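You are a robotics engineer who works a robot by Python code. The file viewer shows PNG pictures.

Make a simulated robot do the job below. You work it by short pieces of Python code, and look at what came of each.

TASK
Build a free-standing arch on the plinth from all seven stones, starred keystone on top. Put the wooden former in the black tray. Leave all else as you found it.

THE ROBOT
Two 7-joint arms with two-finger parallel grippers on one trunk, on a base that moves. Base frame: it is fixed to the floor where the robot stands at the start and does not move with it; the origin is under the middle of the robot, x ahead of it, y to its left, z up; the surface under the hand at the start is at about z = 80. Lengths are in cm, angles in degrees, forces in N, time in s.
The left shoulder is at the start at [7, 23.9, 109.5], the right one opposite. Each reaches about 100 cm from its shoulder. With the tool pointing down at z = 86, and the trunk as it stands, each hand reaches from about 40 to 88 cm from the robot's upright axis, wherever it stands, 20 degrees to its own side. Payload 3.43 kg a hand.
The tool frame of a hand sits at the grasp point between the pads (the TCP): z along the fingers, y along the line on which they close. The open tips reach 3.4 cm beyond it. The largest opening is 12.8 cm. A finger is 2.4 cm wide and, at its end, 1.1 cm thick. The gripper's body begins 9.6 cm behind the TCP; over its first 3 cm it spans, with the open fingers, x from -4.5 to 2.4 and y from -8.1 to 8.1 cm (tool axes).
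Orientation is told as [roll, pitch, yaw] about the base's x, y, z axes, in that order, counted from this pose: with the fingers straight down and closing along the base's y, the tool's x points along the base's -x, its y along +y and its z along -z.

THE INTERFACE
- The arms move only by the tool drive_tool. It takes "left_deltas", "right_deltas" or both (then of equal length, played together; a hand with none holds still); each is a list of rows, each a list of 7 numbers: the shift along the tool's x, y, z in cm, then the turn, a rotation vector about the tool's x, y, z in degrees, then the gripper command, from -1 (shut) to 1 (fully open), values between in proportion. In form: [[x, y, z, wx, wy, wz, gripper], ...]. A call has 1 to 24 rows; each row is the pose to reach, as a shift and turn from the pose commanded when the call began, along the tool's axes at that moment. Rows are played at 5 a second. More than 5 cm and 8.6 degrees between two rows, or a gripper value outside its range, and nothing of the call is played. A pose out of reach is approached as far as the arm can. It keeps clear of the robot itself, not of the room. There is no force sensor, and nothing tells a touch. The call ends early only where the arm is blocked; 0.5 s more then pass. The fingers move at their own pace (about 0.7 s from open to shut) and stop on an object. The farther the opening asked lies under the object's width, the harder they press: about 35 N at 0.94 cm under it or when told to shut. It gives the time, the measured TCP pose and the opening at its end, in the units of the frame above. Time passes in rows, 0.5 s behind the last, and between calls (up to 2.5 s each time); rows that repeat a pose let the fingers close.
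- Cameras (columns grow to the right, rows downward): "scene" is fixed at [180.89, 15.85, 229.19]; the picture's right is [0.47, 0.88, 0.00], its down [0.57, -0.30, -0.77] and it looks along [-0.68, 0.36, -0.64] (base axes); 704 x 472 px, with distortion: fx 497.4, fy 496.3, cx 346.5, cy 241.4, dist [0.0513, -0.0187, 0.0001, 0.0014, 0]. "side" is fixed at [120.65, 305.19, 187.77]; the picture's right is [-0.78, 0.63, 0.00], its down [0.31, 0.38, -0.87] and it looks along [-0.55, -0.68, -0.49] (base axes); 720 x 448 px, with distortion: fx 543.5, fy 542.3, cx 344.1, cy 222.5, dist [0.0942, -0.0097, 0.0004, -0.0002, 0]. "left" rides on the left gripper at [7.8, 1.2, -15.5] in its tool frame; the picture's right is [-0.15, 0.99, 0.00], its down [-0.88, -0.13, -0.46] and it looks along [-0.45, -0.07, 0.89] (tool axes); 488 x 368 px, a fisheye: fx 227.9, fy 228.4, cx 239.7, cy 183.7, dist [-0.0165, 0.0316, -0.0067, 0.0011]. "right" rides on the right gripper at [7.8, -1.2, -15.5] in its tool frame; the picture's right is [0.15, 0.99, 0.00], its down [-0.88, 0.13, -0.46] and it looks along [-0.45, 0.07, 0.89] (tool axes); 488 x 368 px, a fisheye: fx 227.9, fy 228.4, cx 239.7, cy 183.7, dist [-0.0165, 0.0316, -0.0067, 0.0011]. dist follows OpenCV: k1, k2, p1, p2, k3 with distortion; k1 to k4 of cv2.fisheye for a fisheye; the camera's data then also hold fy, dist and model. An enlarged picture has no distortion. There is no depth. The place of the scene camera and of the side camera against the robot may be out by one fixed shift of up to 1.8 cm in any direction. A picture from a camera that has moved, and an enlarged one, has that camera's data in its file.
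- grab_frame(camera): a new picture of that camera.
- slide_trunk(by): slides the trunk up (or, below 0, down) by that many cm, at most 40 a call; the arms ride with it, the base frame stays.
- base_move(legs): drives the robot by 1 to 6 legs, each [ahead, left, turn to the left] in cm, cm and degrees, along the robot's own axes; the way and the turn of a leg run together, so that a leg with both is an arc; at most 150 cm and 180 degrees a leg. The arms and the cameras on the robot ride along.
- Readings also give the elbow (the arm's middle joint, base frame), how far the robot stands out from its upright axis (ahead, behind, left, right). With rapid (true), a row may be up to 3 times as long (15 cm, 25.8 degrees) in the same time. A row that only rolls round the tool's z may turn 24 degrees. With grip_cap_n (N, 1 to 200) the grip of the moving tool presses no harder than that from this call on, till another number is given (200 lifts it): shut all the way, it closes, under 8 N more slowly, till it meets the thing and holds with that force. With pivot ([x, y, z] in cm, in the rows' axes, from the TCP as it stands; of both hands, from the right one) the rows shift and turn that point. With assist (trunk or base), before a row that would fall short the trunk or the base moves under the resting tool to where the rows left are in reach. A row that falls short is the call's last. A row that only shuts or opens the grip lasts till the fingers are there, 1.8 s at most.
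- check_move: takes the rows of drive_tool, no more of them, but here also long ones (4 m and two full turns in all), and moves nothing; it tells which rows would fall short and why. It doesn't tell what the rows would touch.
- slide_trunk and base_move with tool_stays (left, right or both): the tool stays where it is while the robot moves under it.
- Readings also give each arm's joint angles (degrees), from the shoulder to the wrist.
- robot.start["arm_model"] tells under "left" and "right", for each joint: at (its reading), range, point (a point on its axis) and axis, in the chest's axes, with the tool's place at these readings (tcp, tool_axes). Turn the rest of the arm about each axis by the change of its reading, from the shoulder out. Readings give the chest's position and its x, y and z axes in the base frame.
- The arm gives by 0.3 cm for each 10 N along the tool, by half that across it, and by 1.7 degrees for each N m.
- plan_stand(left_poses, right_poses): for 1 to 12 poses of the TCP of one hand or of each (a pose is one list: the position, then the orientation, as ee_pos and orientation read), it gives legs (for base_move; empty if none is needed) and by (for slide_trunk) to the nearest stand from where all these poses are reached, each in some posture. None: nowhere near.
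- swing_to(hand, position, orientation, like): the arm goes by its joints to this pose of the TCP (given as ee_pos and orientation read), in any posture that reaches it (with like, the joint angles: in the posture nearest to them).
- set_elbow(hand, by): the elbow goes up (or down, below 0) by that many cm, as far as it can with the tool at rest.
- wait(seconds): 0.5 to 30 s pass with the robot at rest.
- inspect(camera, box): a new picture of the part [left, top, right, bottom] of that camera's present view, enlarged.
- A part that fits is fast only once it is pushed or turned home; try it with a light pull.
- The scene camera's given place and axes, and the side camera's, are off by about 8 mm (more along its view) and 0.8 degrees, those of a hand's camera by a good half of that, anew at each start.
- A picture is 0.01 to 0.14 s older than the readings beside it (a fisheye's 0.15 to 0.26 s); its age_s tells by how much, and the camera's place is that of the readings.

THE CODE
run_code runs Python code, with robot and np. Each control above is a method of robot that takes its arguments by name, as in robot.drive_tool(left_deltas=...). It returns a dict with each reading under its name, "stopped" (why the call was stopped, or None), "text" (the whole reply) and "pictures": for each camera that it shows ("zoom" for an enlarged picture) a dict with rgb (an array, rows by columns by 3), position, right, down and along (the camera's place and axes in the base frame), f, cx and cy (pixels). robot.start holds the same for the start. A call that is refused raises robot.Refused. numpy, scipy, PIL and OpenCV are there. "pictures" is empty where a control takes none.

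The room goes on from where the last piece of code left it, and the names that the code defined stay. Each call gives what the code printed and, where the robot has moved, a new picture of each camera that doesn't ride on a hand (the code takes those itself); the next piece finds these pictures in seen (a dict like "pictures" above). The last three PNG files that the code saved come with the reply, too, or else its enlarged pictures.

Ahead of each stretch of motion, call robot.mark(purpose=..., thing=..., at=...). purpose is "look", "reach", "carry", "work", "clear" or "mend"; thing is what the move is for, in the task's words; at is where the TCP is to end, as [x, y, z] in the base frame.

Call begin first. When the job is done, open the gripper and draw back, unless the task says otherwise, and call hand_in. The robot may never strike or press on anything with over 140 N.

Request:
begin()

```text
The code runs in /workdir/runs/start0.
time: 0.0
left_ee_pos: [39.41, 61.18, 111.61]
left_orientation: [0.0, 0.0, 0.1]
left_opening: 12.81
left_joint angles: [12.7, 115.3, 1.5, 98.4, 117.0, -100.1, 8.3]
left_elbow: [6.09, 62.61, 128.02]
right_ee_pos: [62.88, 10.81, 109.78]
right_orientation: [-0.1, 0.1, 0.1]
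right_opening: 12.8
right_joint angles: [101.6, -5.9, -65.9, 60.1, 88.8, -115.3, 68.2]
right_elbow: [47.95, -16.39, 119.46]
trunk travel left (down, up): [-57.5, 36.5]
robot x, y, heading: [-0.14, 0.06, -0.2]
stands out: [68.2, 29.9, 70.6, 30.2]
chest position: [0.38, 0.42, 109.44]
chest axes: [[1.0, 0.0, -0.0033], [0.0, 1.0, -0.0026], [0.0033, 0.0026, 1.0]]
at 0 s; pictures: scene, side
```

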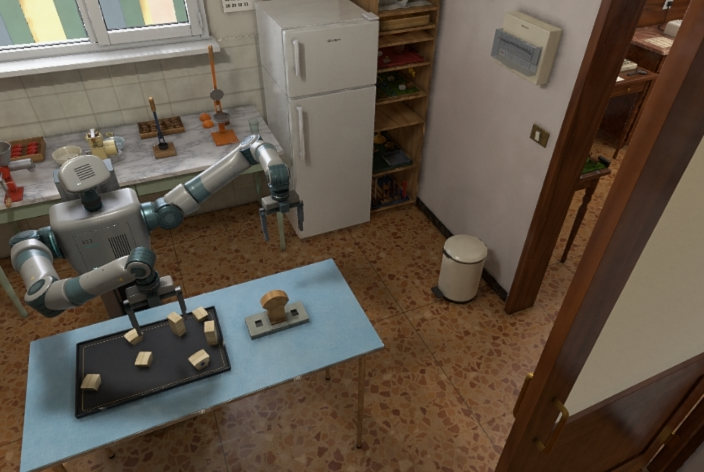

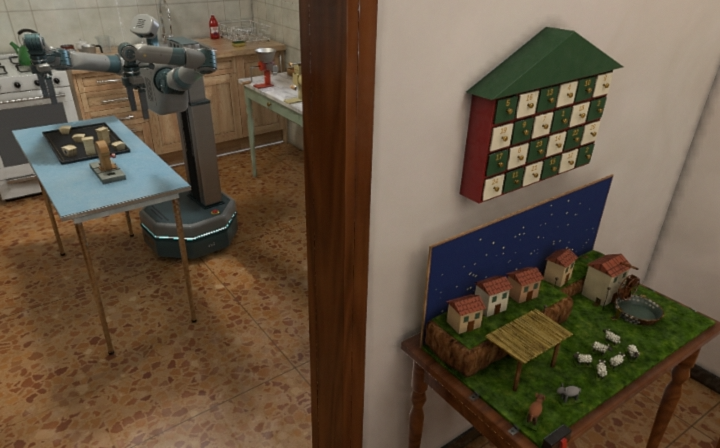

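```python
from PIL import Image
import cv2, json
def save(p,name,scale=1):
    im=Image.fromarray(p['rgb'])
    if scale!=1: im=im.resize((int(im.width*scale),int(im.height*scale)),Image.LANCZOS)
    im.save(name)
print(robot.start.keys())
print(robot.start['arm_model'])
z1=robot.inspect(camera='scene',box=[230,275,330,350])['pictures']['zoom']
z2=robot.inspect(camera='scene',box=[65,290,245,425])['pictures']['zoom']
z3=robot.inspect(camera='side',box=[45,115,145,190])['pictures']['zoom']
for z in (z1,z2,z3): print({k:(v if k!='rgb' else v.shape) for k,v in z.items()})
save(z1,'z1.png');save(z2,'z2.png');save(z3,'z3.png')
```

```text
dict_keys(['stopped', 'text', 'time', 'left_ee_pos', 'left_orientation', 'left_opening', 'left_joint angles', 'left_elbow', 'right_ee_pos', 'right_orientation', 'right_opening', 'right_joint angles', 'right_elbow', 'trunk travel left (down, up)', 'robot x, y, heading', 'stands out', 'chest position', 'chest axes', 'pictures', 'arm_model'])
{'left': {'at': [12.68, 115.33, 1.46, 98.43, 116.97, -100.1, 8.35], 'range': [[-66.0, 170.0], [-23.0, 147.0], [-147.0, 147.0], [2.0, 144.0], [-164.0, 164.0], [-115.0, 115.0], [-172.0, 172.0]], 'point': [[6.63, 16.05, 0.1], [6.63, 23.66, 0.12], [5.41, 35.26, 5.51], [5.72, 62.3, 18.89], [16.35, 63.66, 22.31], [38.62, 60.37, 26.45], [38.66, 60.39, 20.95]], 'axis': [[0.0, -1.0, -0.0026], [0.9749, -0.0006, 0.2227], [0.0953, -0.9028, -0.4194], [0.2261, 0.4299, -0.8741], [-0.9729, 0.1438, -0.1809], [-0.1452, -0.9894, -0.0054], [-0.0063, -0.0045, 1.0]], 'slides': [False, False, False, False, False, False, False], 'tcp': [38.77, 60.47, 2.85], 'tool_axes': [[-1.0, 0.0001, -0.0063], [0.0001, 1.0, 0.0045], [0.0063, 0.0045, -1.0]]}, 'right': {'at': [101.56, -5.93, -65.93, 60.11, 88.83, -115.3, 68.21], 'range': [[-66.0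, 170.0], [-23.0, 147.0], [-147.0, 147.0], [2.0, 144.0], [-164.0, 164.0], [-115.0, 115.0], [-172.0, 172.0]], 'point': [[6.63, -16.61, 0.02], [6.63, -24.23, 0.0], [19.15, -22.91, 2.6], [47.78, -16.86, 9.94], [54.41, -9.02, 14.55], [62.03, 10.15, 24.45], [62.06, 10.17, 18.95]], 'axis': [[0.0, -1.0, -0.0026], [0.2038, 0.0025, -0.979], [0.9738, 0.1028, 0.2029], [-0.1448, -0.408, 0.9014], [0.3331, 0.8378, 0.4327], [0.9286, -0.3712, 0.0038], [0.0057, 0.004, -1.0]], 'slides': [False, False, False, False, False, False, False], 'tcp': [62.17, 10.25, 0.85], 'tool_axes': [[-1.0, 0.0, -0.0057], [0.0, 1.0, 0.004], [0.0057, 0.004, -1.0]]}}
{'position': array([180.89,  15.85, 229.19]), 'right': array([0.4689, 0.8832, 0.    ]), 'down': array([ 0.5678, -0.3014, -0.766 ]), 'along': array([-0.6766,  0.3592, -0.6428]), 'f': 3140.5, 'cx': 771.1, 'cy': -212.1, 'age_s': 0.097, 'rgb': (474, 704, 3)}
{'position': array([180.89,  15.85, 229.19]), 'right': array([0.4689, 0.8832, 0.    ]), 'down': array([ 0.5678, -0.3014, -0.766 ]), 'along': array([-0.6766,  0.3592, -0.6428]), 'f': 1751.7, 'cx': 1019.1, 'cy': -169.4, 'age_s': 0.097, 'rgb': (474, 704, 3)}
{'position': array([120.65, 305.19, 187.77]), 'right': array([-0.7771,  0.6294,  0.    ]), 'down': array([ 0.306 ,  0.3777, -0.8739]), 'along': array([-0.5501, -0.6791, -0.4861]), 'f': 3288.2, 'cx': 1834.1, 'cy': 642.2, 'age_s': 0.089, 'rgb': (450, 720, 3)}
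at 0 s; pictures: z1.png, z2.png, z3.png
```

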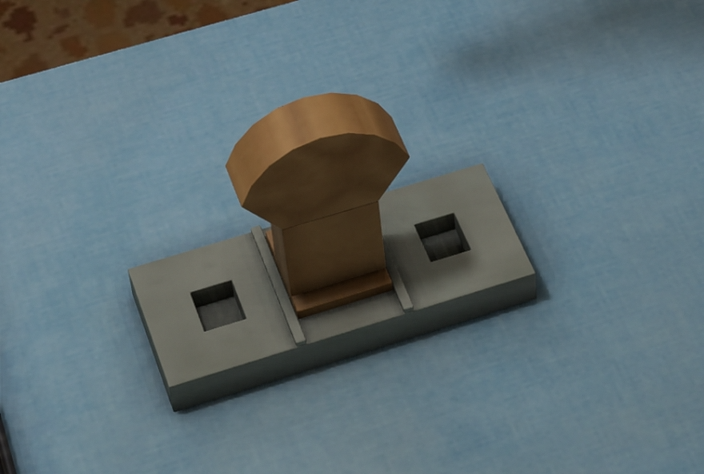

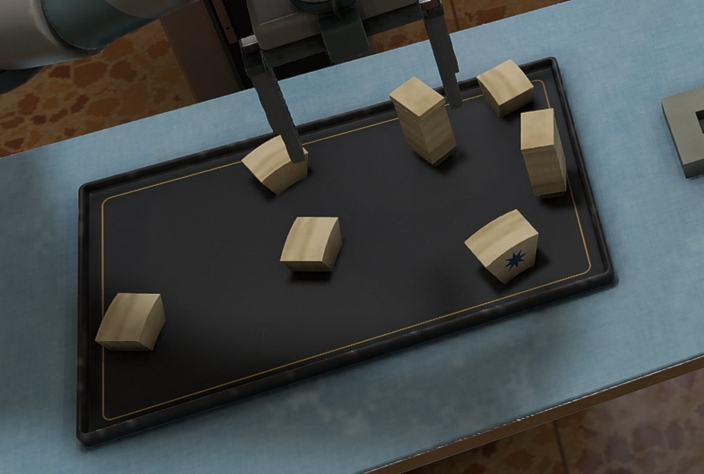

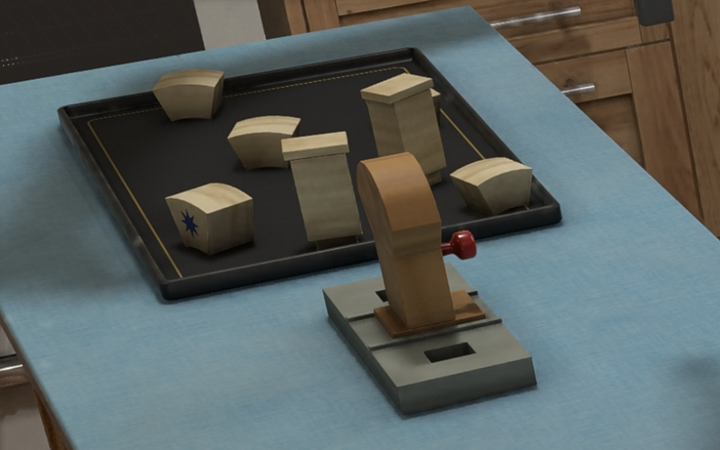

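```python
L0=robot.grab_frame(camera='left')['pictures']['left']
R0=robot.grab_frame(camera='right')['pictures']['right']
for z in (L0,R0): print({k:(v if k!='rgb' else v.shape) for k,v in z.items()})
save(L0,'L0.png',2);save(R0,'R0.png',2)
```

```text
{'position': array([ 31.78,  62.2 , 127.19]), 'right': array([0.1457, 0.9893, 0.    ]), 'down': array([ 0.881 , -0.1298,  0.4549]), 'along': array([ 0.4501, -0.0663, -0.8906]), 'f': 227.9, 'cx': 239.7, 'cy': 183.7, 'fy': 228.4, 'dist': array([-0.0165,  0.0316, -0.0067,  0.0011]), 'model': 'fisheye', 'age_s': 0.182, 'rgb': (368, 488, 3)}
{'position': array([ 55.24,   9.72, 125.34]), 'right': array([-1.483e-01,  9.889e-01, -3.000e-04]), 'down': array([0.8809, 0.1321, 0.4544]), 'along': array([ 0.4494,  0.0671, -0.8908]), 'f': 227.9, 'cx': 239.7, 'cy': 183.7, 'fy': 228.4, 'dist': array([-0.0165,  0.0316, -0.0067,  0.0011]), 'model': 'fisheye', 'age_s': 0.235, 'rgb': (368, 488, 3)}
at 0 s; pictures: L0.png, R0.png
```

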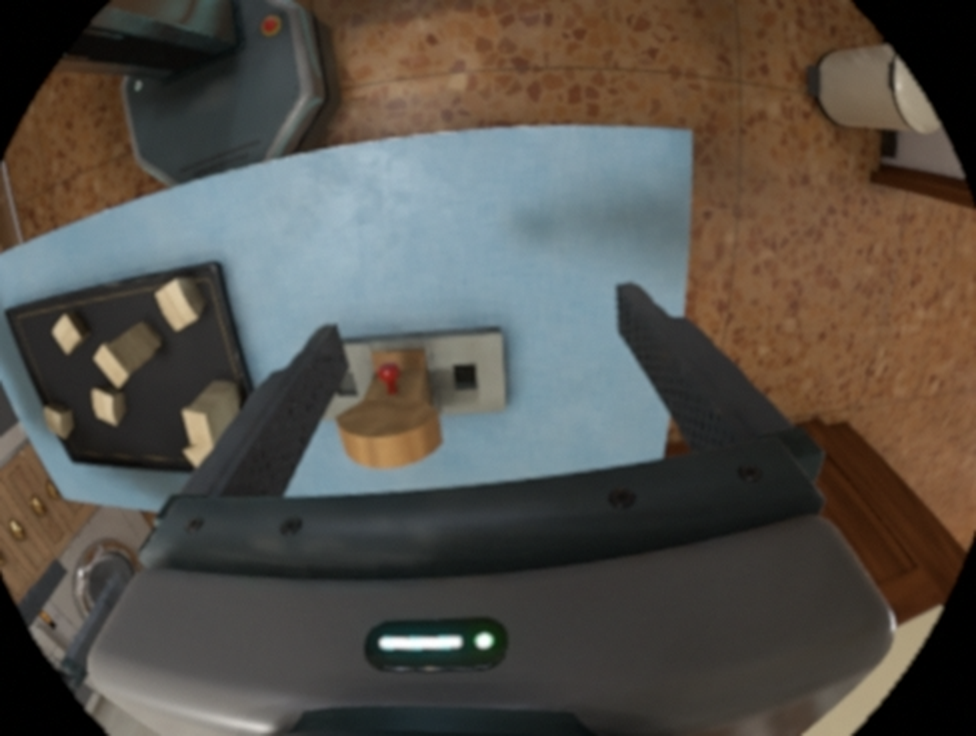

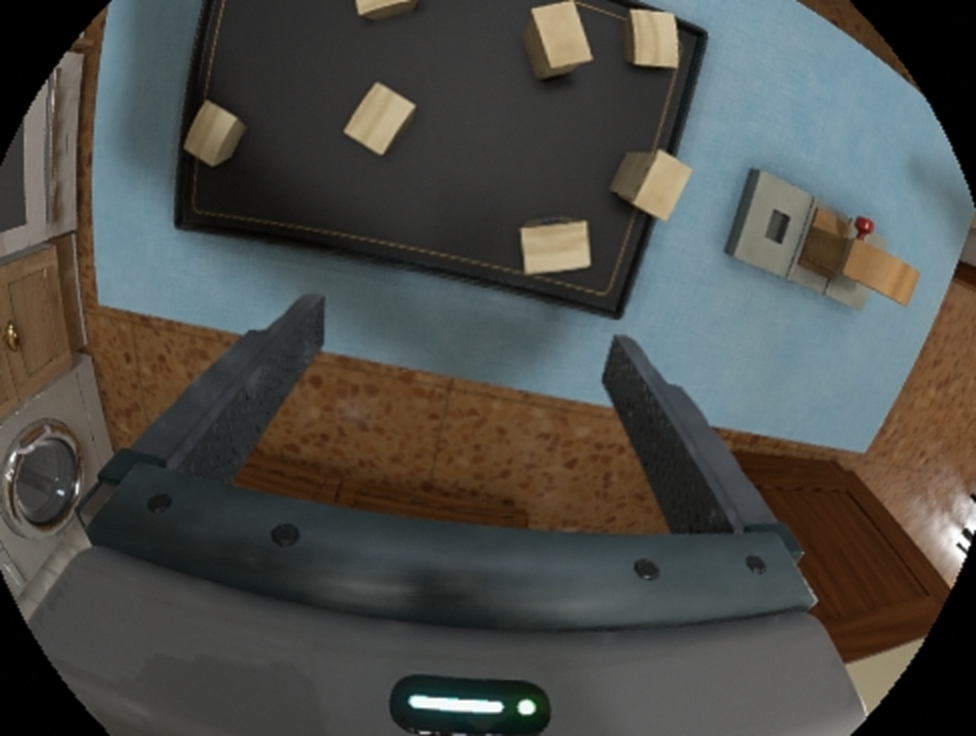

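```python
def zoom(cam,box):
    return robot.inspect(camera=cam,box=box)['pictures']['zoom']
zs=zoom('scene',[240,283,318,343]); zd=zoom('side',[80,132,135,190]); zl=zoom('left',[150,150,270,240]); zr=zoom('right',[355,75,470,165])
for z in (zs,zd,zl,zr): print({k:(v if k!='rgb' else v.shape) for k,v in z.items()})
save(zd,'zd.png',2);save(zl,'zl.png',2);save(zr,'zr.png',2)
```

```text
{'position': array([180.89,  15.85, 229.19]), 'right': array([0.4689, 0.8832, 0.    ]), 'down': array([ 0.5678, -0.3014, -0.766 ]), 'along': array([-0.6766,  0.3592, -0.6428]), 'f': 3923.5, 'cx': 883.6, 'cy': -328.2, 'age_s': 0.097, 'rgb': (474, 704, 3)}
{'position': array([120.65, 305.19, 187.77]), 'right': array([-0.7771,  0.6294,  0.    ]), 'down': array([ 0.306 ,  0.3777, -0.8739]), 'along': array([-0.5501, -0.6791, -0.4861]), 'f': 4261.7, 'cx': 2180.6, 'cy': 700.4, 'age_s': 0.089, 'rgb': (450, 720, 3)}
{'position': array([ 31.78,  62.2 , 127.19]), 'right': array([0.1457, 0.9893, 0.    ]), 'down': array([ 0.881 , -0.1298,  0.4549]), 'along': array([ 0.4501, -0.0663, -0.8906]), 'f': 868.2, 'cx': 369.2, 'cy': 196.6, 'age_s': 0.182, 'rgb': (488, 488, 3)}
{'position': array([ 55.24,   9.72, 125.34]), 'right': array([-1.483e-01,  9.889e-01, -3.000e-04]), 'down': array([0.8809, 0.1321, 0.4544]), 'along': array([ 0.4494,  0.0671, -0.8908]), 'f': 401.8, 'cx': -224.0, 'cy': 429.6, 'age_s': 0.235, 'rgb': (488, 488, 3)}
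at 0 s; pictures: zd.png, zl.png, zr.png
```

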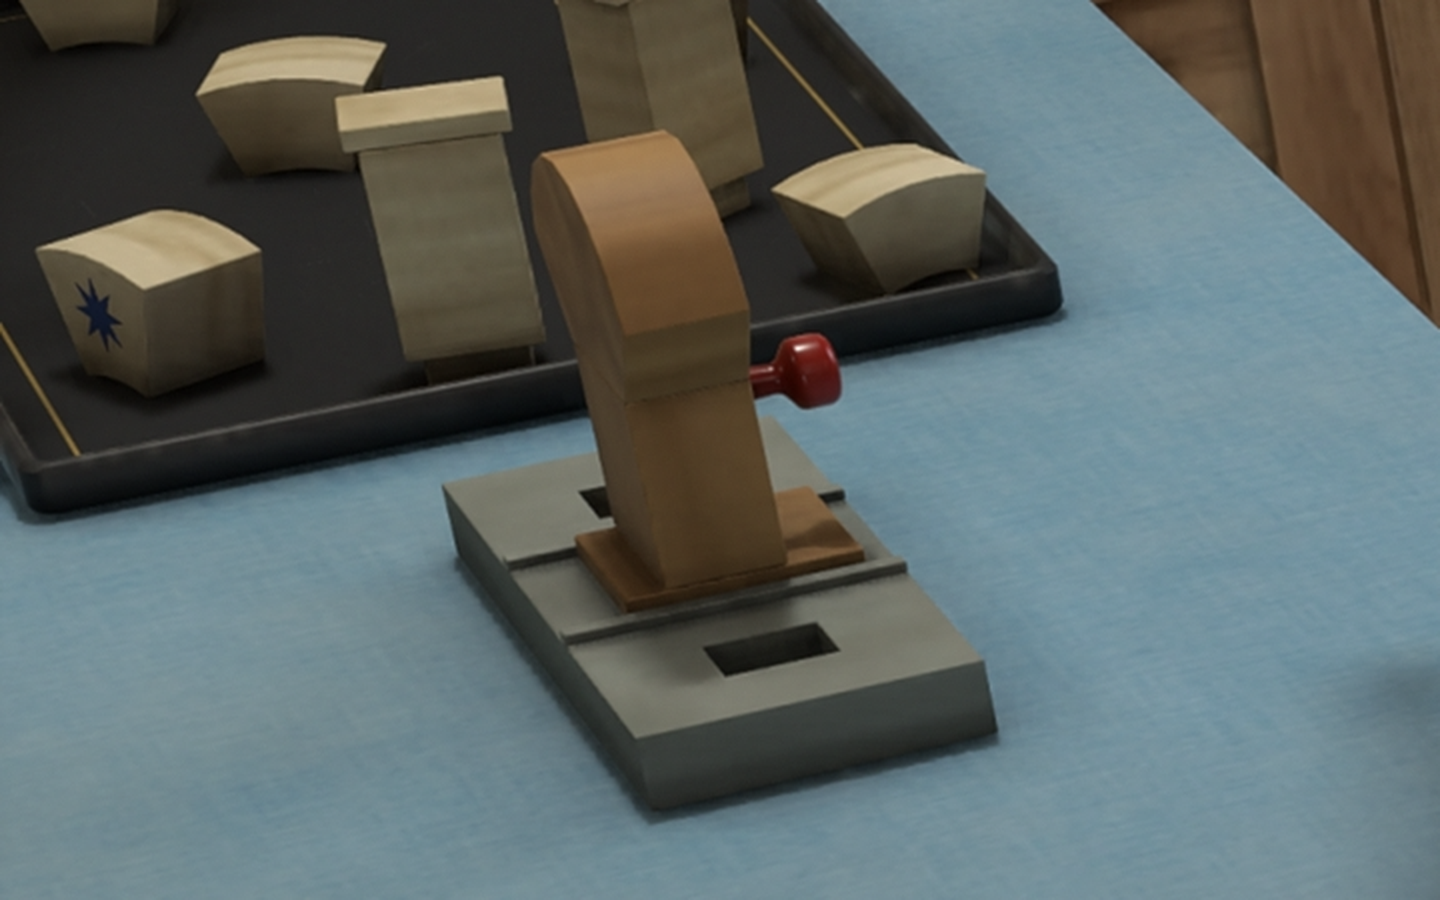

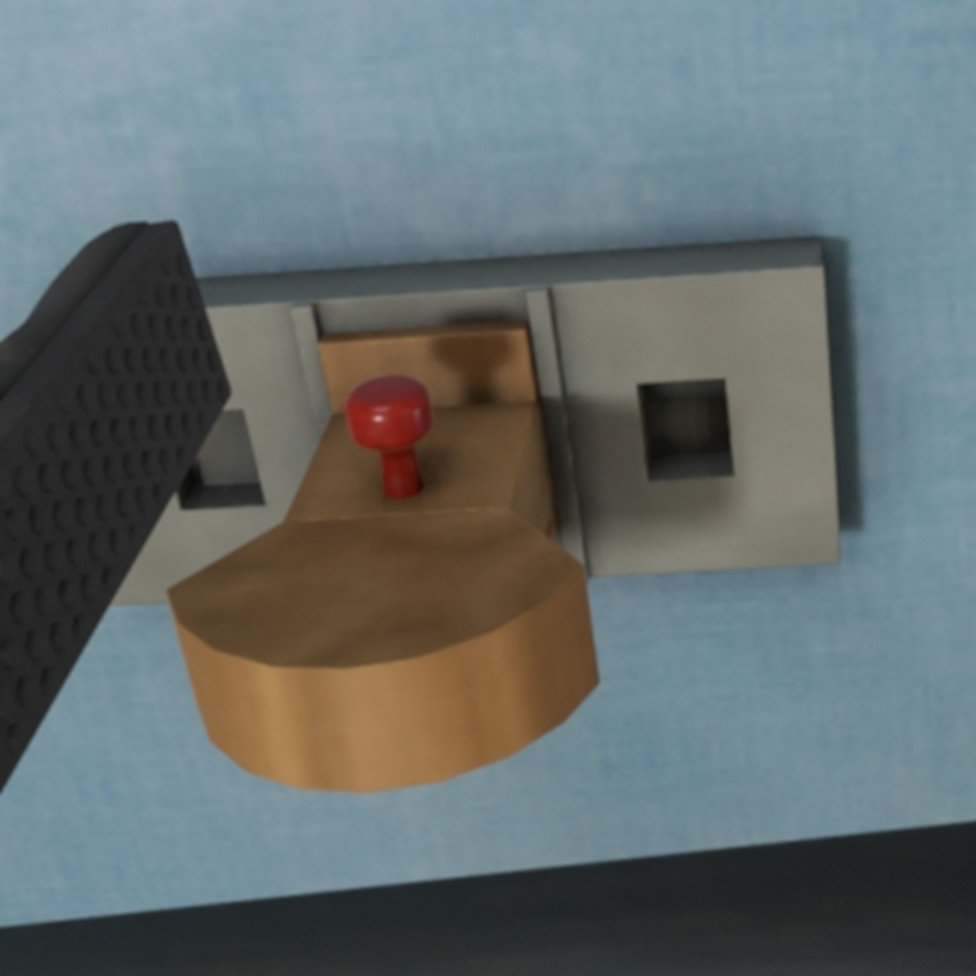

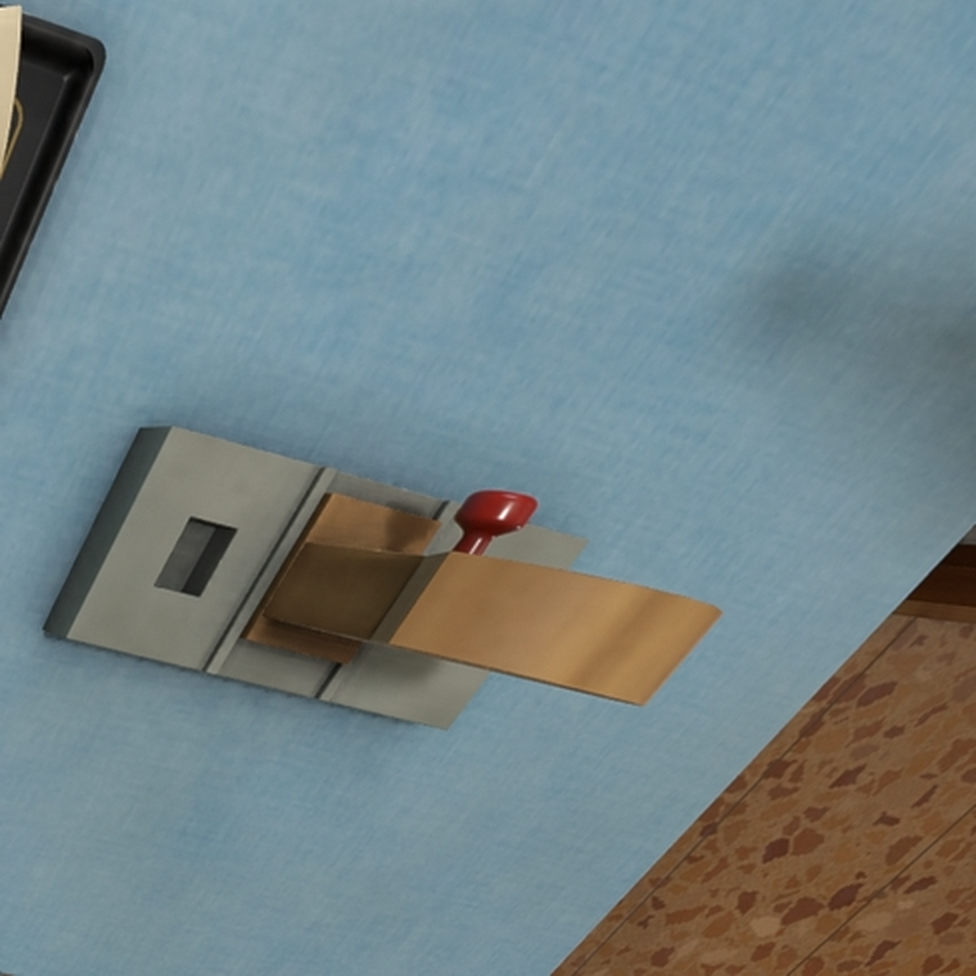

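```python
save(zs,'zs.png',2)
zs2=zoom('scene',[155,298,233,376]); save(zs2,'zs2.png',2)
zd2=zoom('side',[52,120,130,168]); save(zd2,'zd2.png',2)
for z in (zs2,zd2): print({k:(v if k!='rgb' else v.shape) for k,v in z.items()})
```

```text
{'position': array([180.89,  15.85, 229.19]), 'right': array([0.4689, 0.8832, 0.    ]), 'down': array([ 0.5678, -0.3014, -0.766 ]), 'along': array([-0.6766,  0.3592, -0.6428]), 'f': 3026.2, 'cx': 1274.5, 'cy': -342.7, 'age_s': 0.097, 'rgb': (474, 704, 3)}
{'position': array([120.65, 305.19, 187.77]), 'right': array([-0.7771,  0.6294,  0.    ]), 'down': array([ 0.306 ,  0.3777, -0.8739]), 'along': array([-0.5501, -0.6791, -0.4861]), 'f': 5125.6, 'cx': 2694.6, 'cy': 952.8, 'age_s': 0.089, 'rgb': (450, 720, 3)}
at 0 s; pictures: zs.png, zs2.png, zd2.png
```

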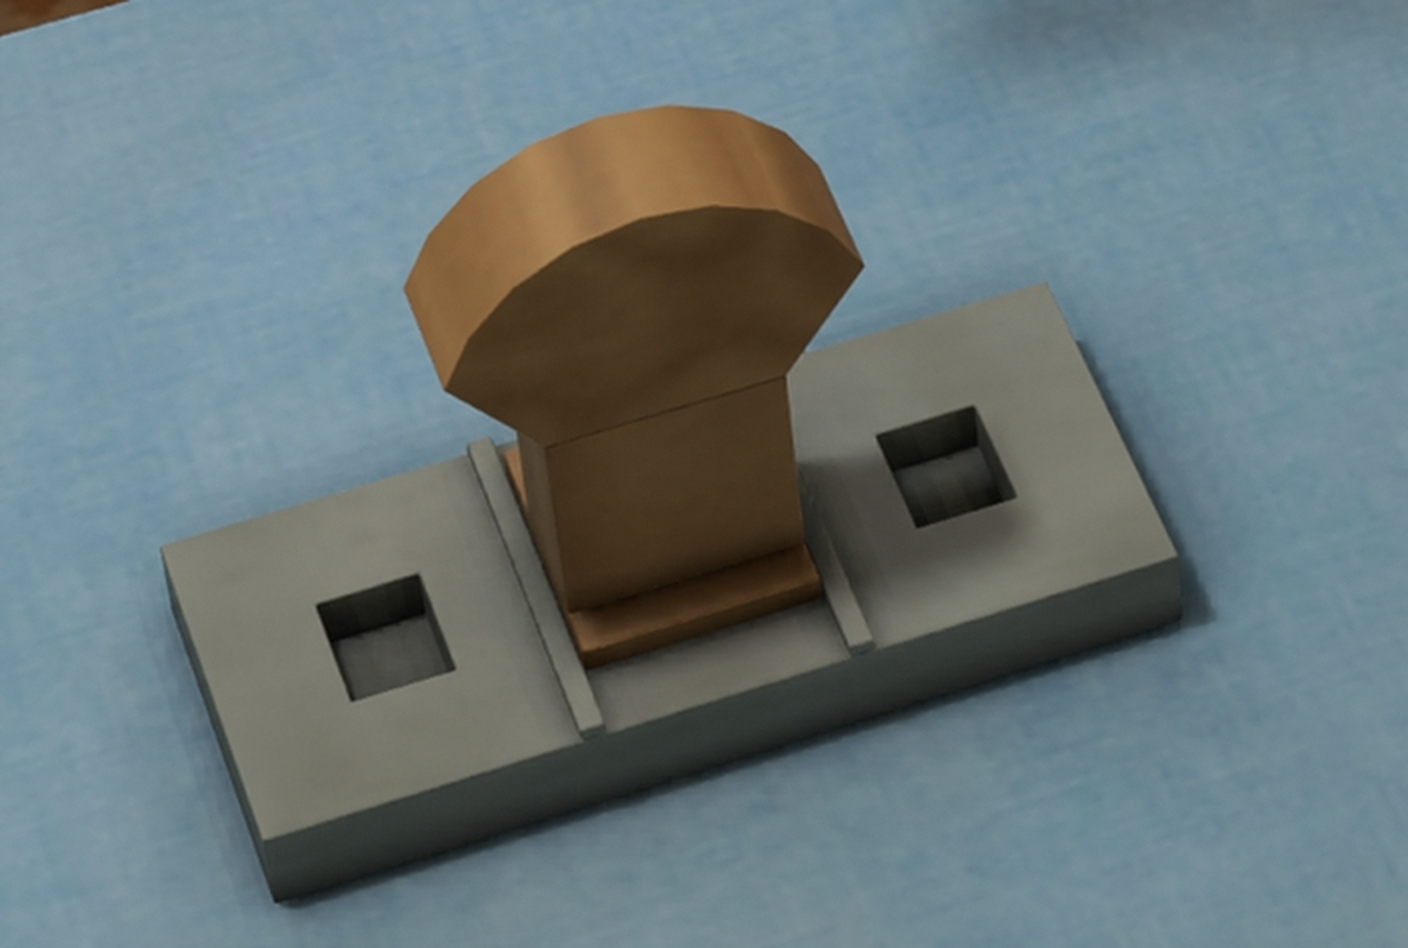

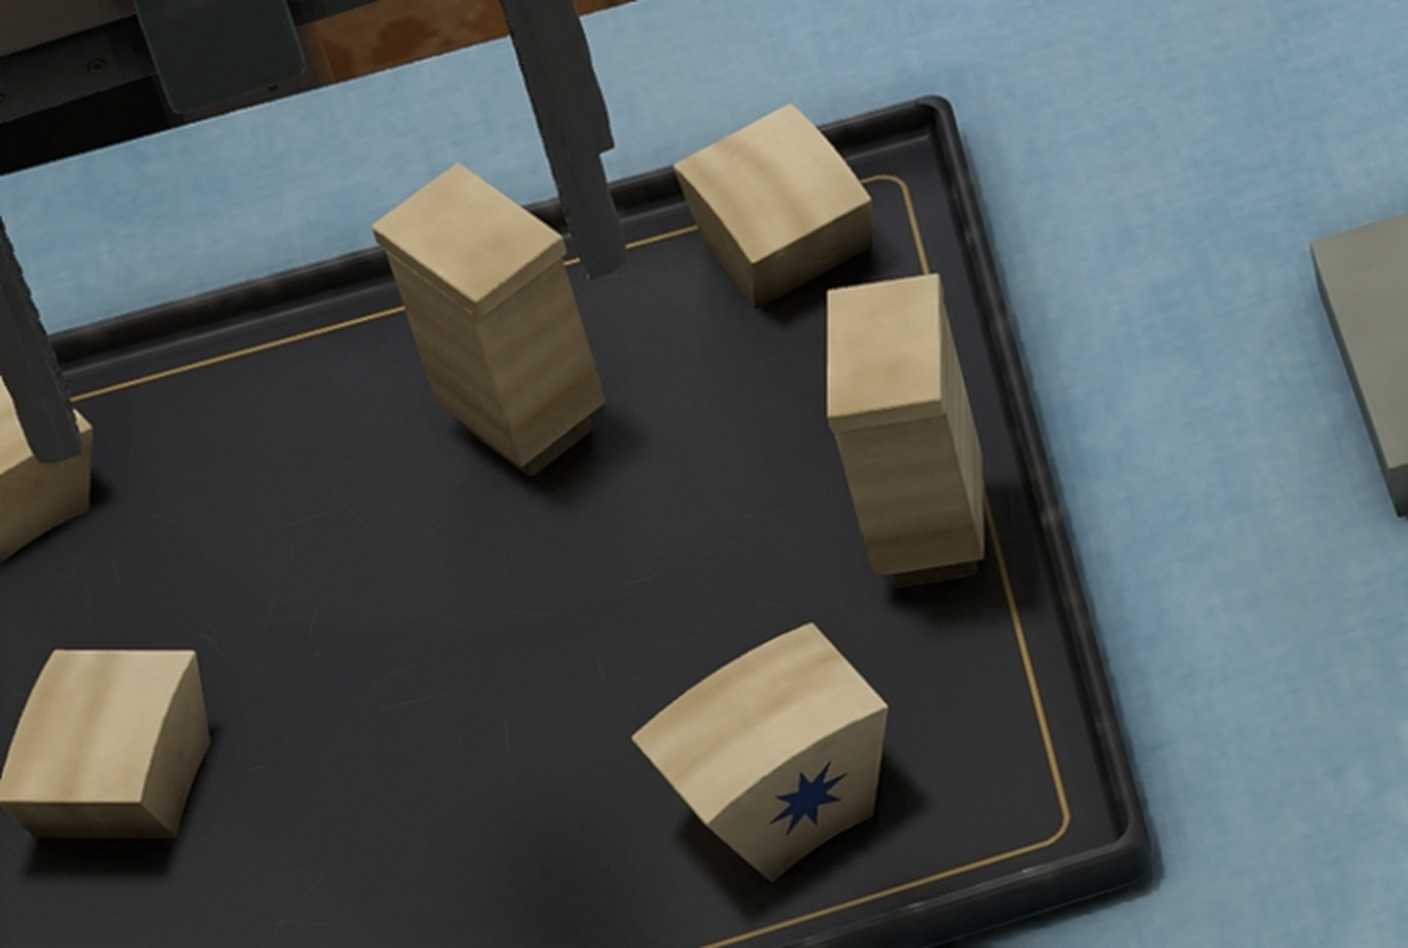

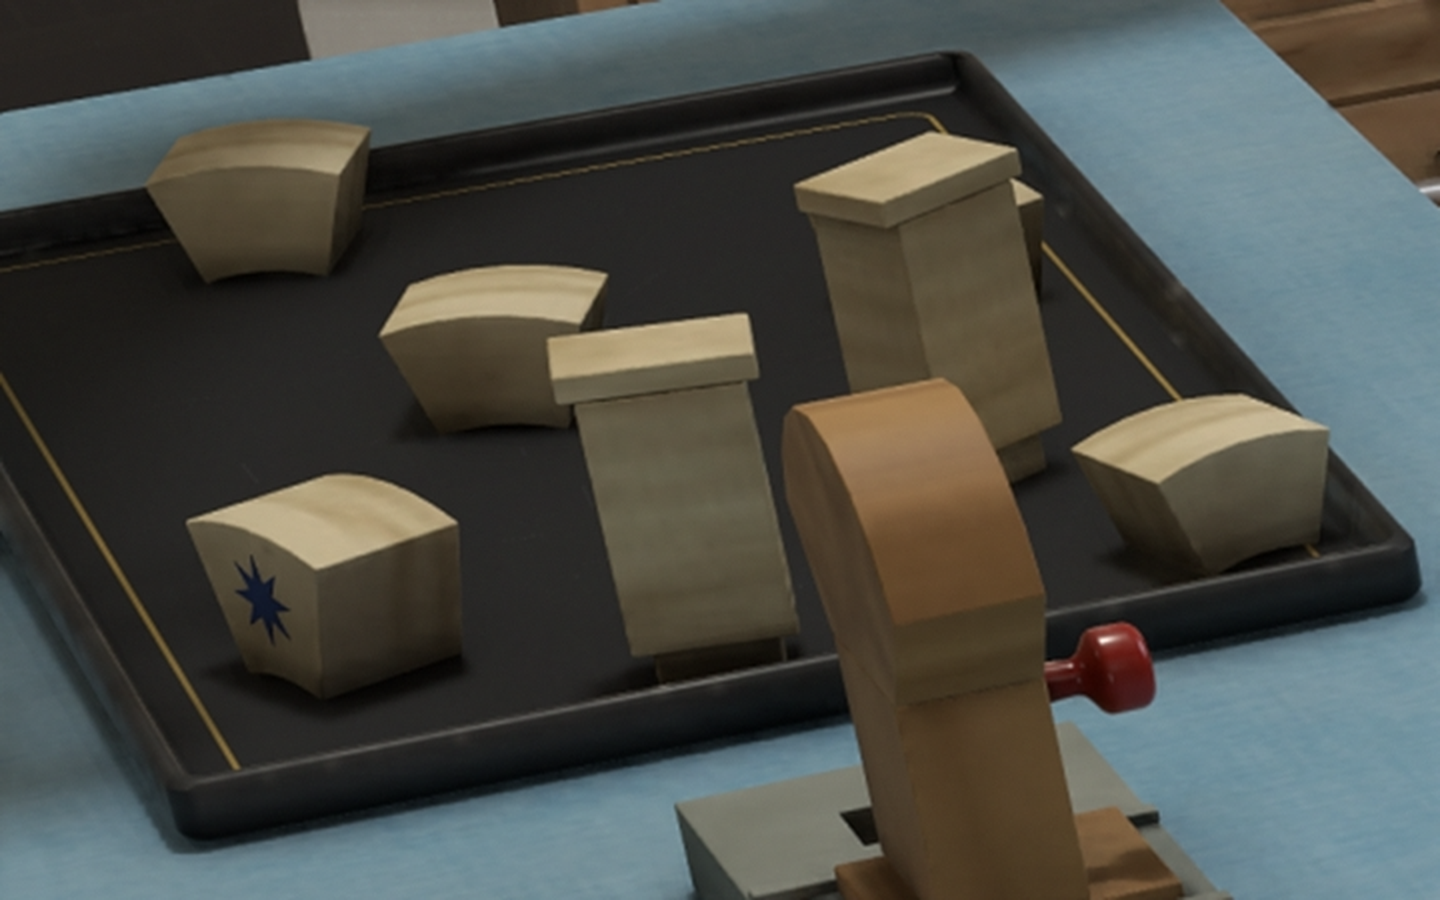

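```python
zr2=zoom('right',[245,0,365,150]); save(zr2,'zr2.png',2)
zr3=zoom('right',[85,0,225,100]); save(zr3,'zr3.png',2)
zl2=zoom('left',[15,125,135,245]); save(zl2,'zl2.png',2)
for z in (zr2,zr3,zl2): print({k:(v if k!='rgb' else v.shape) for k,v in z.items()})
```

```text
{'position': array([ 55.24,   9.72, 125.34]), 'right': array([-1.483e-01,  9.889e-01, -3.000e-04]), 'down': array([0.8809, 0.1321, 0.4544]), 'along': array([ 0.4494,  0.0671, -0.8908]), 'f': 465.7, 'cx': 47.8, 'cy': 557.2, 'age_s': 0.235, 'rgb': (488, 488, 3)}
{'position': array([ 55.24,   9.72, 125.34]), 'right': array([-1.483e-01,  9.889e-01, -3.000e-04]), 'down': array([0.8809, 0.1321, 0.4544]), 'along': array([ 0.4494,  0.0671, -0.8908]), 'f': 473.6, 'cx': 519.9, 'cy': 643.1, 'age_s': 0.235, 'rgb': (488, 488, 3)}
{'position': array([ 31.78,  62.2 , 127.19]), 'right': array([0.1457, 0.9893, 0.    ]), 'down': array([ 0.881 , -0.1298,  0.4549]), 'along': array([ 0.4501, -0.0663, -0.8906]), 'f': 466.9, 'cx': 719.4, 'cy': 239.3, 'age_s': 0.182, 'rgb': (488, 488, 3)}
at 0 s; pictures: zr2.png, zr3.png, zl2.png
```

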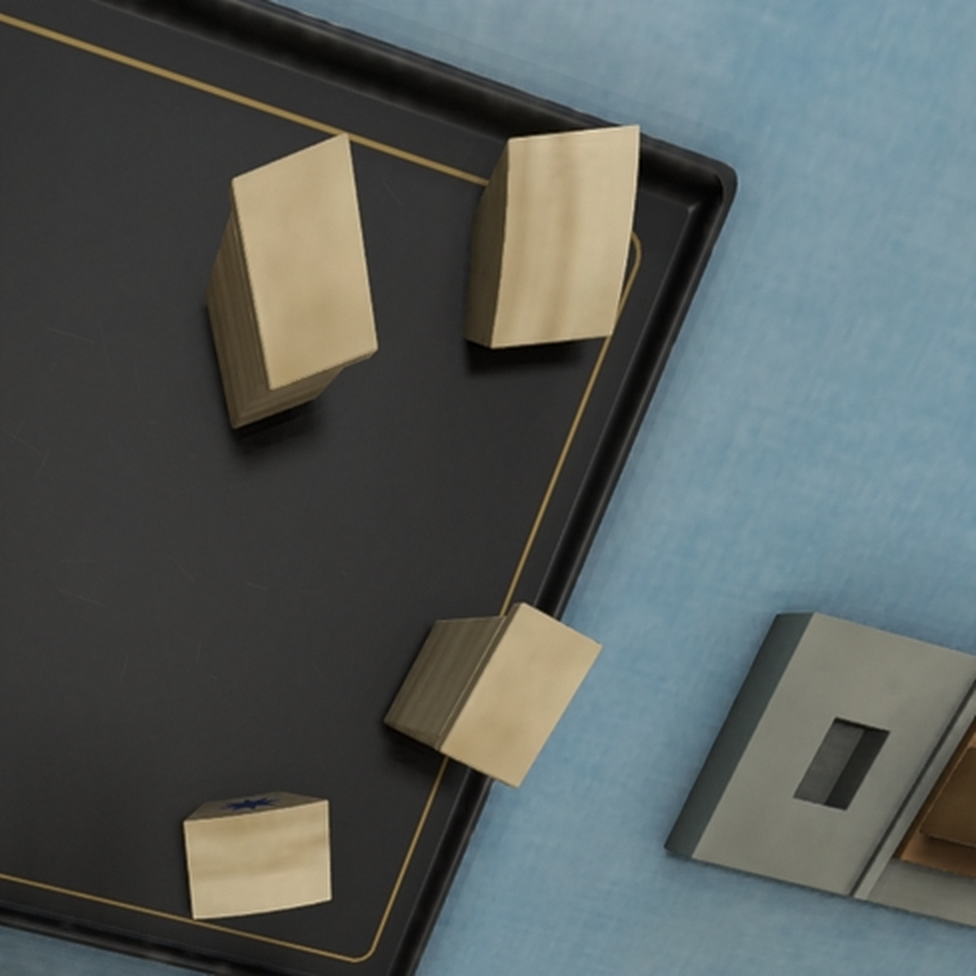

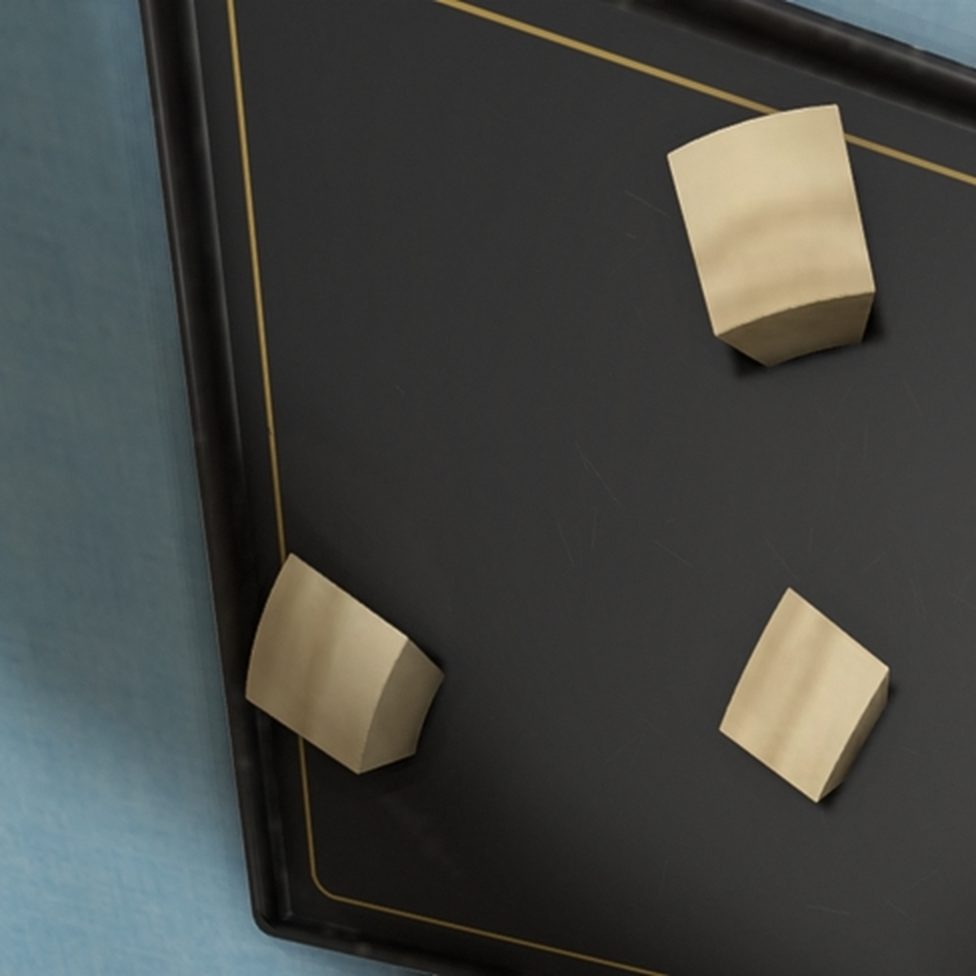

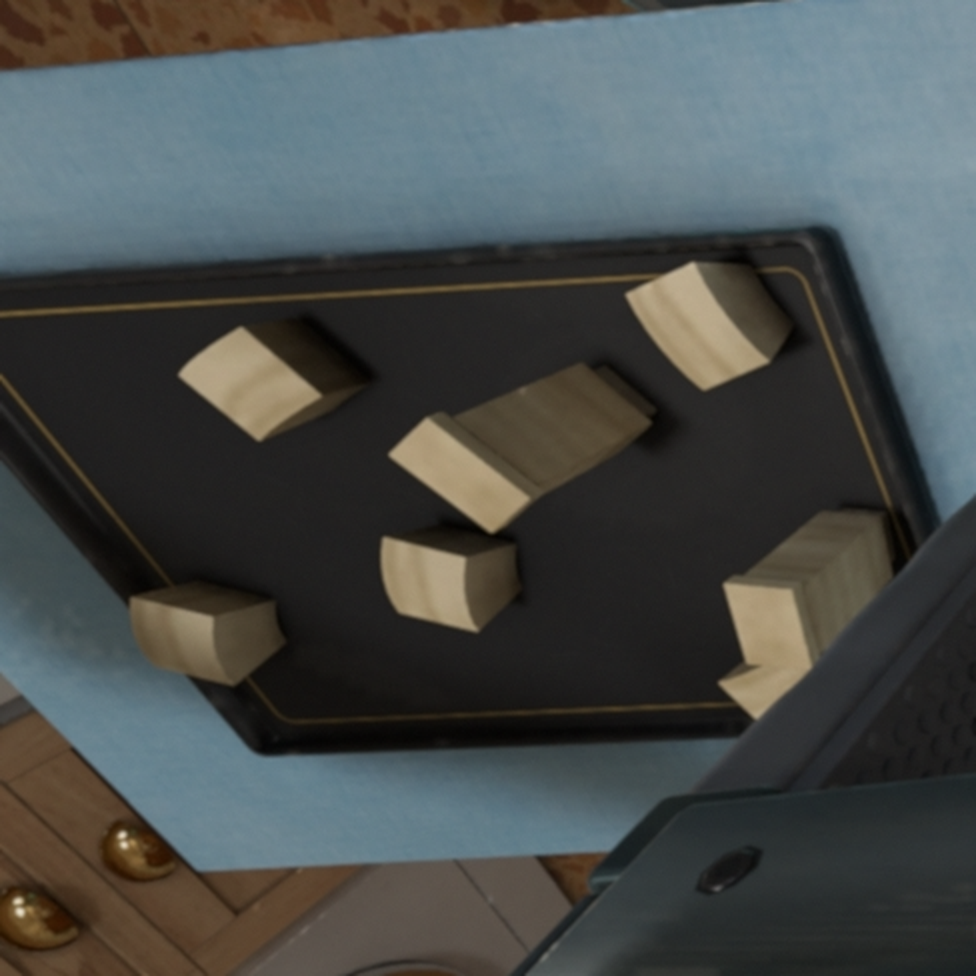

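```python
from scipy.spatial.transform import Rotation as Rot
from scipy.optimize import least_squares
np.set_printoptions(precision=2,suppress=True,linewidth=160)
def camR(p):
    M=np.array([p['right'],p['down'],p['along']],float).T
    U,_,Vt=np.linalg.svd(M); return U@Vt
def proj(p,X,d=None):
    X=np.atleast_2d(X); R=camR(p); C=np.array(p['position'],float)
    if d is not None:
        C=C+R@d[:3]; R=R@Rot.from_rotvec(np.radians(d[3:6])).as_matrix()
    Y=(X-C)@R
    return np.stack([p['f']*Y[:,0]/Y[:,2]+p['cx'],p['f']*Y[:,1]/Y[:,2]+p['cy']],1)
def ray(p,uv,d=None):
    R=camR(p); C=np.array(p['position'],float)
    if d is not None:
        C=C+R@d[:3]; R=R@Rot.from_rotvec(np.radians(d[3:6])).as_matrix()
    v=R@np.array([(uv[0]-p['cx'])/p['f'],(uv[1]-p['cy'])/p['f'],1]); return C,v/np.linalg.norm(v)
def tri(rays):
    A=np.zeros((3,3));b=np.zeros(3)
    for C,v in rays:
        M=np.eye(3)-np.outer(v,v);A+=M;b+=M@C
    return np.linalg.solve(A,b)
def onz(p,uv,z,d=None):
    C,v=ray(p,uv,d); return C+v*(z-C[2])/v[2]
h=lambda u,v:(u/2-.25,v/2-.25)
OBS=[]
def add(p,cam,dct):
    for k,uv in dct.items(): OBS.append((k,p,cam,h(*uv)))
add(zs,'scene',dict(Pa=(161,549),Pb=(1046,283),Pc=(1177,555),Pd=(263,840),Pd0=(277,902),Pc0=(1182,619),S1a=(317,605),S1b=(420,573),S1c=(455,669),S1d=(352,702),S2a=(876,435),S2b=(975,405),S2c=(1017,497),S2d=(918,528),Fd=(446,389),Fa=(405,290),Fc=(864,265),Nd=(547,447),Nc=(786,375)))
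add(zd,'side',dict(Pd=(443,486),Pc=(636,738),Pb=(984,659),Pc0=(652,809),Pb0=(998,732),S2d=(703,647),S2a=(818,622),S2b=(839,651),S2c=(725,676),Fc=(625,336),Fb=(749,311),Nc=(628,402),Nb=(750,380),knob=(810,371)))
add(zl,'left',dict(Pb=(823,265),Pc=(839,562),Pb0=(820,238),S2a=(638,384),S2b=(725,378),S2c=(734,475),S2d=(648,480),S1b=(244,409),S1c=(265,505),S1d=(180,509),Fa=(168,592),Fb=(585,569),Fc=(599,682),Nb=(510,507),knob=(389,413)))
add(zr,'right',dict(Pa=(171,427),Pd=(67,639),Pd0=(43,630),Pb=(587,541),Pc=(447,729),S1a=(190,517),S1b=(238,527),S1c=(199,596),S1d=(153,586),Fa=(450,552),Fd=(390,643),knob=(496,513)))
add(zs2,'scene',dict(A1=(458,164),A2=(564,238),A3=(477,303),A4=(373,229),B1=(828,290),B2=(939,274),B3=(941,400),B4=(828,417),K1=(633,738),K2=(812,623),K3=(887,707),K4=(708,824),K3b=(873,815),V11=(675,166),V12=(791,104),V13=(871,199),V14=(751,263),V31=(55,650),V32=(194,651),V33=(141,801)))
add(zr2,'right',dict(A4=(271,390),A1=(232,180),A2=(347,134),A3=(377,350),B1=(522,603),B2=(602,645),B3=(516,787),B4=(440,750),K1=(184,821),K2=(329,800),K3=(330,899),K4=(193,919),V11=(509,139),V12=(639,125),V13=(611,335),V14=(492,348)))
# corner naming of pier A in the right camera to be checked
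names=sorted(set(o[0] for o in OBS))
for n in names:
    rs=[ray(p,uv) for k,p,c,uv in OBS if k==n]
    if len(rs)>1:
        X=tri(rs); print(n,X,[round(float(np.linalg.norm(np.cross(X-C,v))),2) for C,v in rs])
```

```text
A1 [44.2  14.78 93.61] [3.2, 3.2]
A2 [38.6  18.08 82.97] [2.37, 2.37]
A3 [46.35 17.03 90.32] [0.2, 0.2]
A4 [49.08 14.15 97.23] [1.04, 1.04]
B1 [51.49 25.19 90.04] [1.62, 1.62]
B2 [52.22 28.44 89.7 ] [1.56, 1.56]
B3 [57.21 26.99 90.1 ] [1.57, 1.57]
B4 [56.44 23.78 90.42] [1.6, 1.6]
Fa [53.02 46.   92.12] [1.44, 0.8, 1.05]
Fb [54.34 54.87 92.8 ] [1.05, 1.05]
Fc [57.83 55.8  93.31] [1.2, 1.28, 1.6]
Fd [56.59 46.43 91.68] [1.16, 1.16]
K1 [61.05 15.79 86.24] [1.58, 1.58]
K2 [59.3  21.53 85.71] [1.56, 1.56]
K3 [63.27 22.64 85.69] [1.55, 1.55]
K4 [64.98 16.93 86.18] [1.56, 1.56]
Nb [54.12 52.73 89.87] [1.11, 1.11]
Nc [58.91 54.51 91.64] [0.19, 0.19]
Pa [49.17 40.36 81.61] [1.39, 1.39]
Pb [51.62 62.15 83.12] [1.72, 1.34, 1.13, 1.08]
Pb0 [51.56 61.38 80.91] [1.01, 1.01]
Pc [61.49 61.4  83.08] [1.63, 1.4, 1.21, 0.95]
Pc0 [62.74 62.53 82.5 ] [0.2, 0.2]
Pd [60.3  38.67 83.75] [1.62, 0.8, 1.52]
Pd0 [59.5  39.29 80.1 ] [1.41, 1.41]
S1a [52.83 43.13 81.81] [1.36, 1.36]
S1b [53.02 45.17 82.35] [1.55, 0.66, 1.18]
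S1c [56.34 44.87 82.37] [1.53, 0.66, 1.2]
S1d [56.16 42.29 82.38] [1.55, 0.67, 1.26]
S2a [54.53 56.81 83.78] [1.12, 1.22, 1.52]
S2b [54.75 59.31 83.75] [1.18, 1.24, 1.57]
S2c [57.99 59.04 83.68] [1.16, 1.28, 1.58]
S2d [57.78 56.52 83.7 ] [1.14, 1.29, 1.57]
V11 [37.89 22.69 83.37] [1.74, 1.74]
V12 [36.46 26.96 82.61] [1.65, 1.65]
V13 [42.15 28.03 83.16] [1.63, 1.63]
V14 [43.48 23.77 83.91] [1.66, 1.66]
knob [51.65 49.75 88.44] [1.12, 1.12, 0.19]
at 0 s; pictures: none, as the robot has not moved
```

```python
OBS=[o for o in OBS if not (o[0][0]=='A' and o[2]=='right')]
add(zr2,'right',dict(A4=(232,180),A1=(347,134),A2=(377,350),A3=(271,390)))
fl=zoom('left',[130,120,350,230]); fr=zoom('right',[130,120,350,230])
save(fl,'fl.png',2.5);save(fr,'fr.png',2.5)
fs=zoom('scene',[115,275,200,340]); save(fs,'fs.png',2)
for z in (fl,fr,fs): print({k:(v if k!='rgb' else v.shape) for k,v in z.items()})
```

```text
{'position': array([ 31.78,  62.2 , 127.19]), 'right': array([0.15, 0.99, 0.  ]), 'down': array([ 0.88, -0.13,  0.45]), 'along': array([ 0.45, -0.07, -0.89]), 'f': 450.8, 'cx': 243.1, 'cy': 263.9, 'age_s': 0.182, 'rgb': (488, 488, 3)}
{'position': array([ 55.24,   9.72, 125.34]), 'right': array([-0.15,  0.99, -0.  ]), 'down': array([0.88, 0.13, 0.45]), 'along': array([ 0.45,  0.07, -0.89]), 'f': 450.8, 'cx': 243.1, 'cy': 263.9, 'age_s': 0.235, 'rgb': (488, 488, 3)}
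{'position': array([180.89,  15.85, 229.19]), 'right': array([0.47, 0.88, 0.  ]), 'down': array([ 0.57, -0.3 , -0.77]), 'along': array([-0.68,  0.36, -0.64]), 'f': 3625.4, 'cx': 1719.9, 'cy': -243.1, 'age_s': 0.097, 'rgb': (474, 704, 3)}
at 0 s; pictures: fl.png, fr.png, fs.png
```

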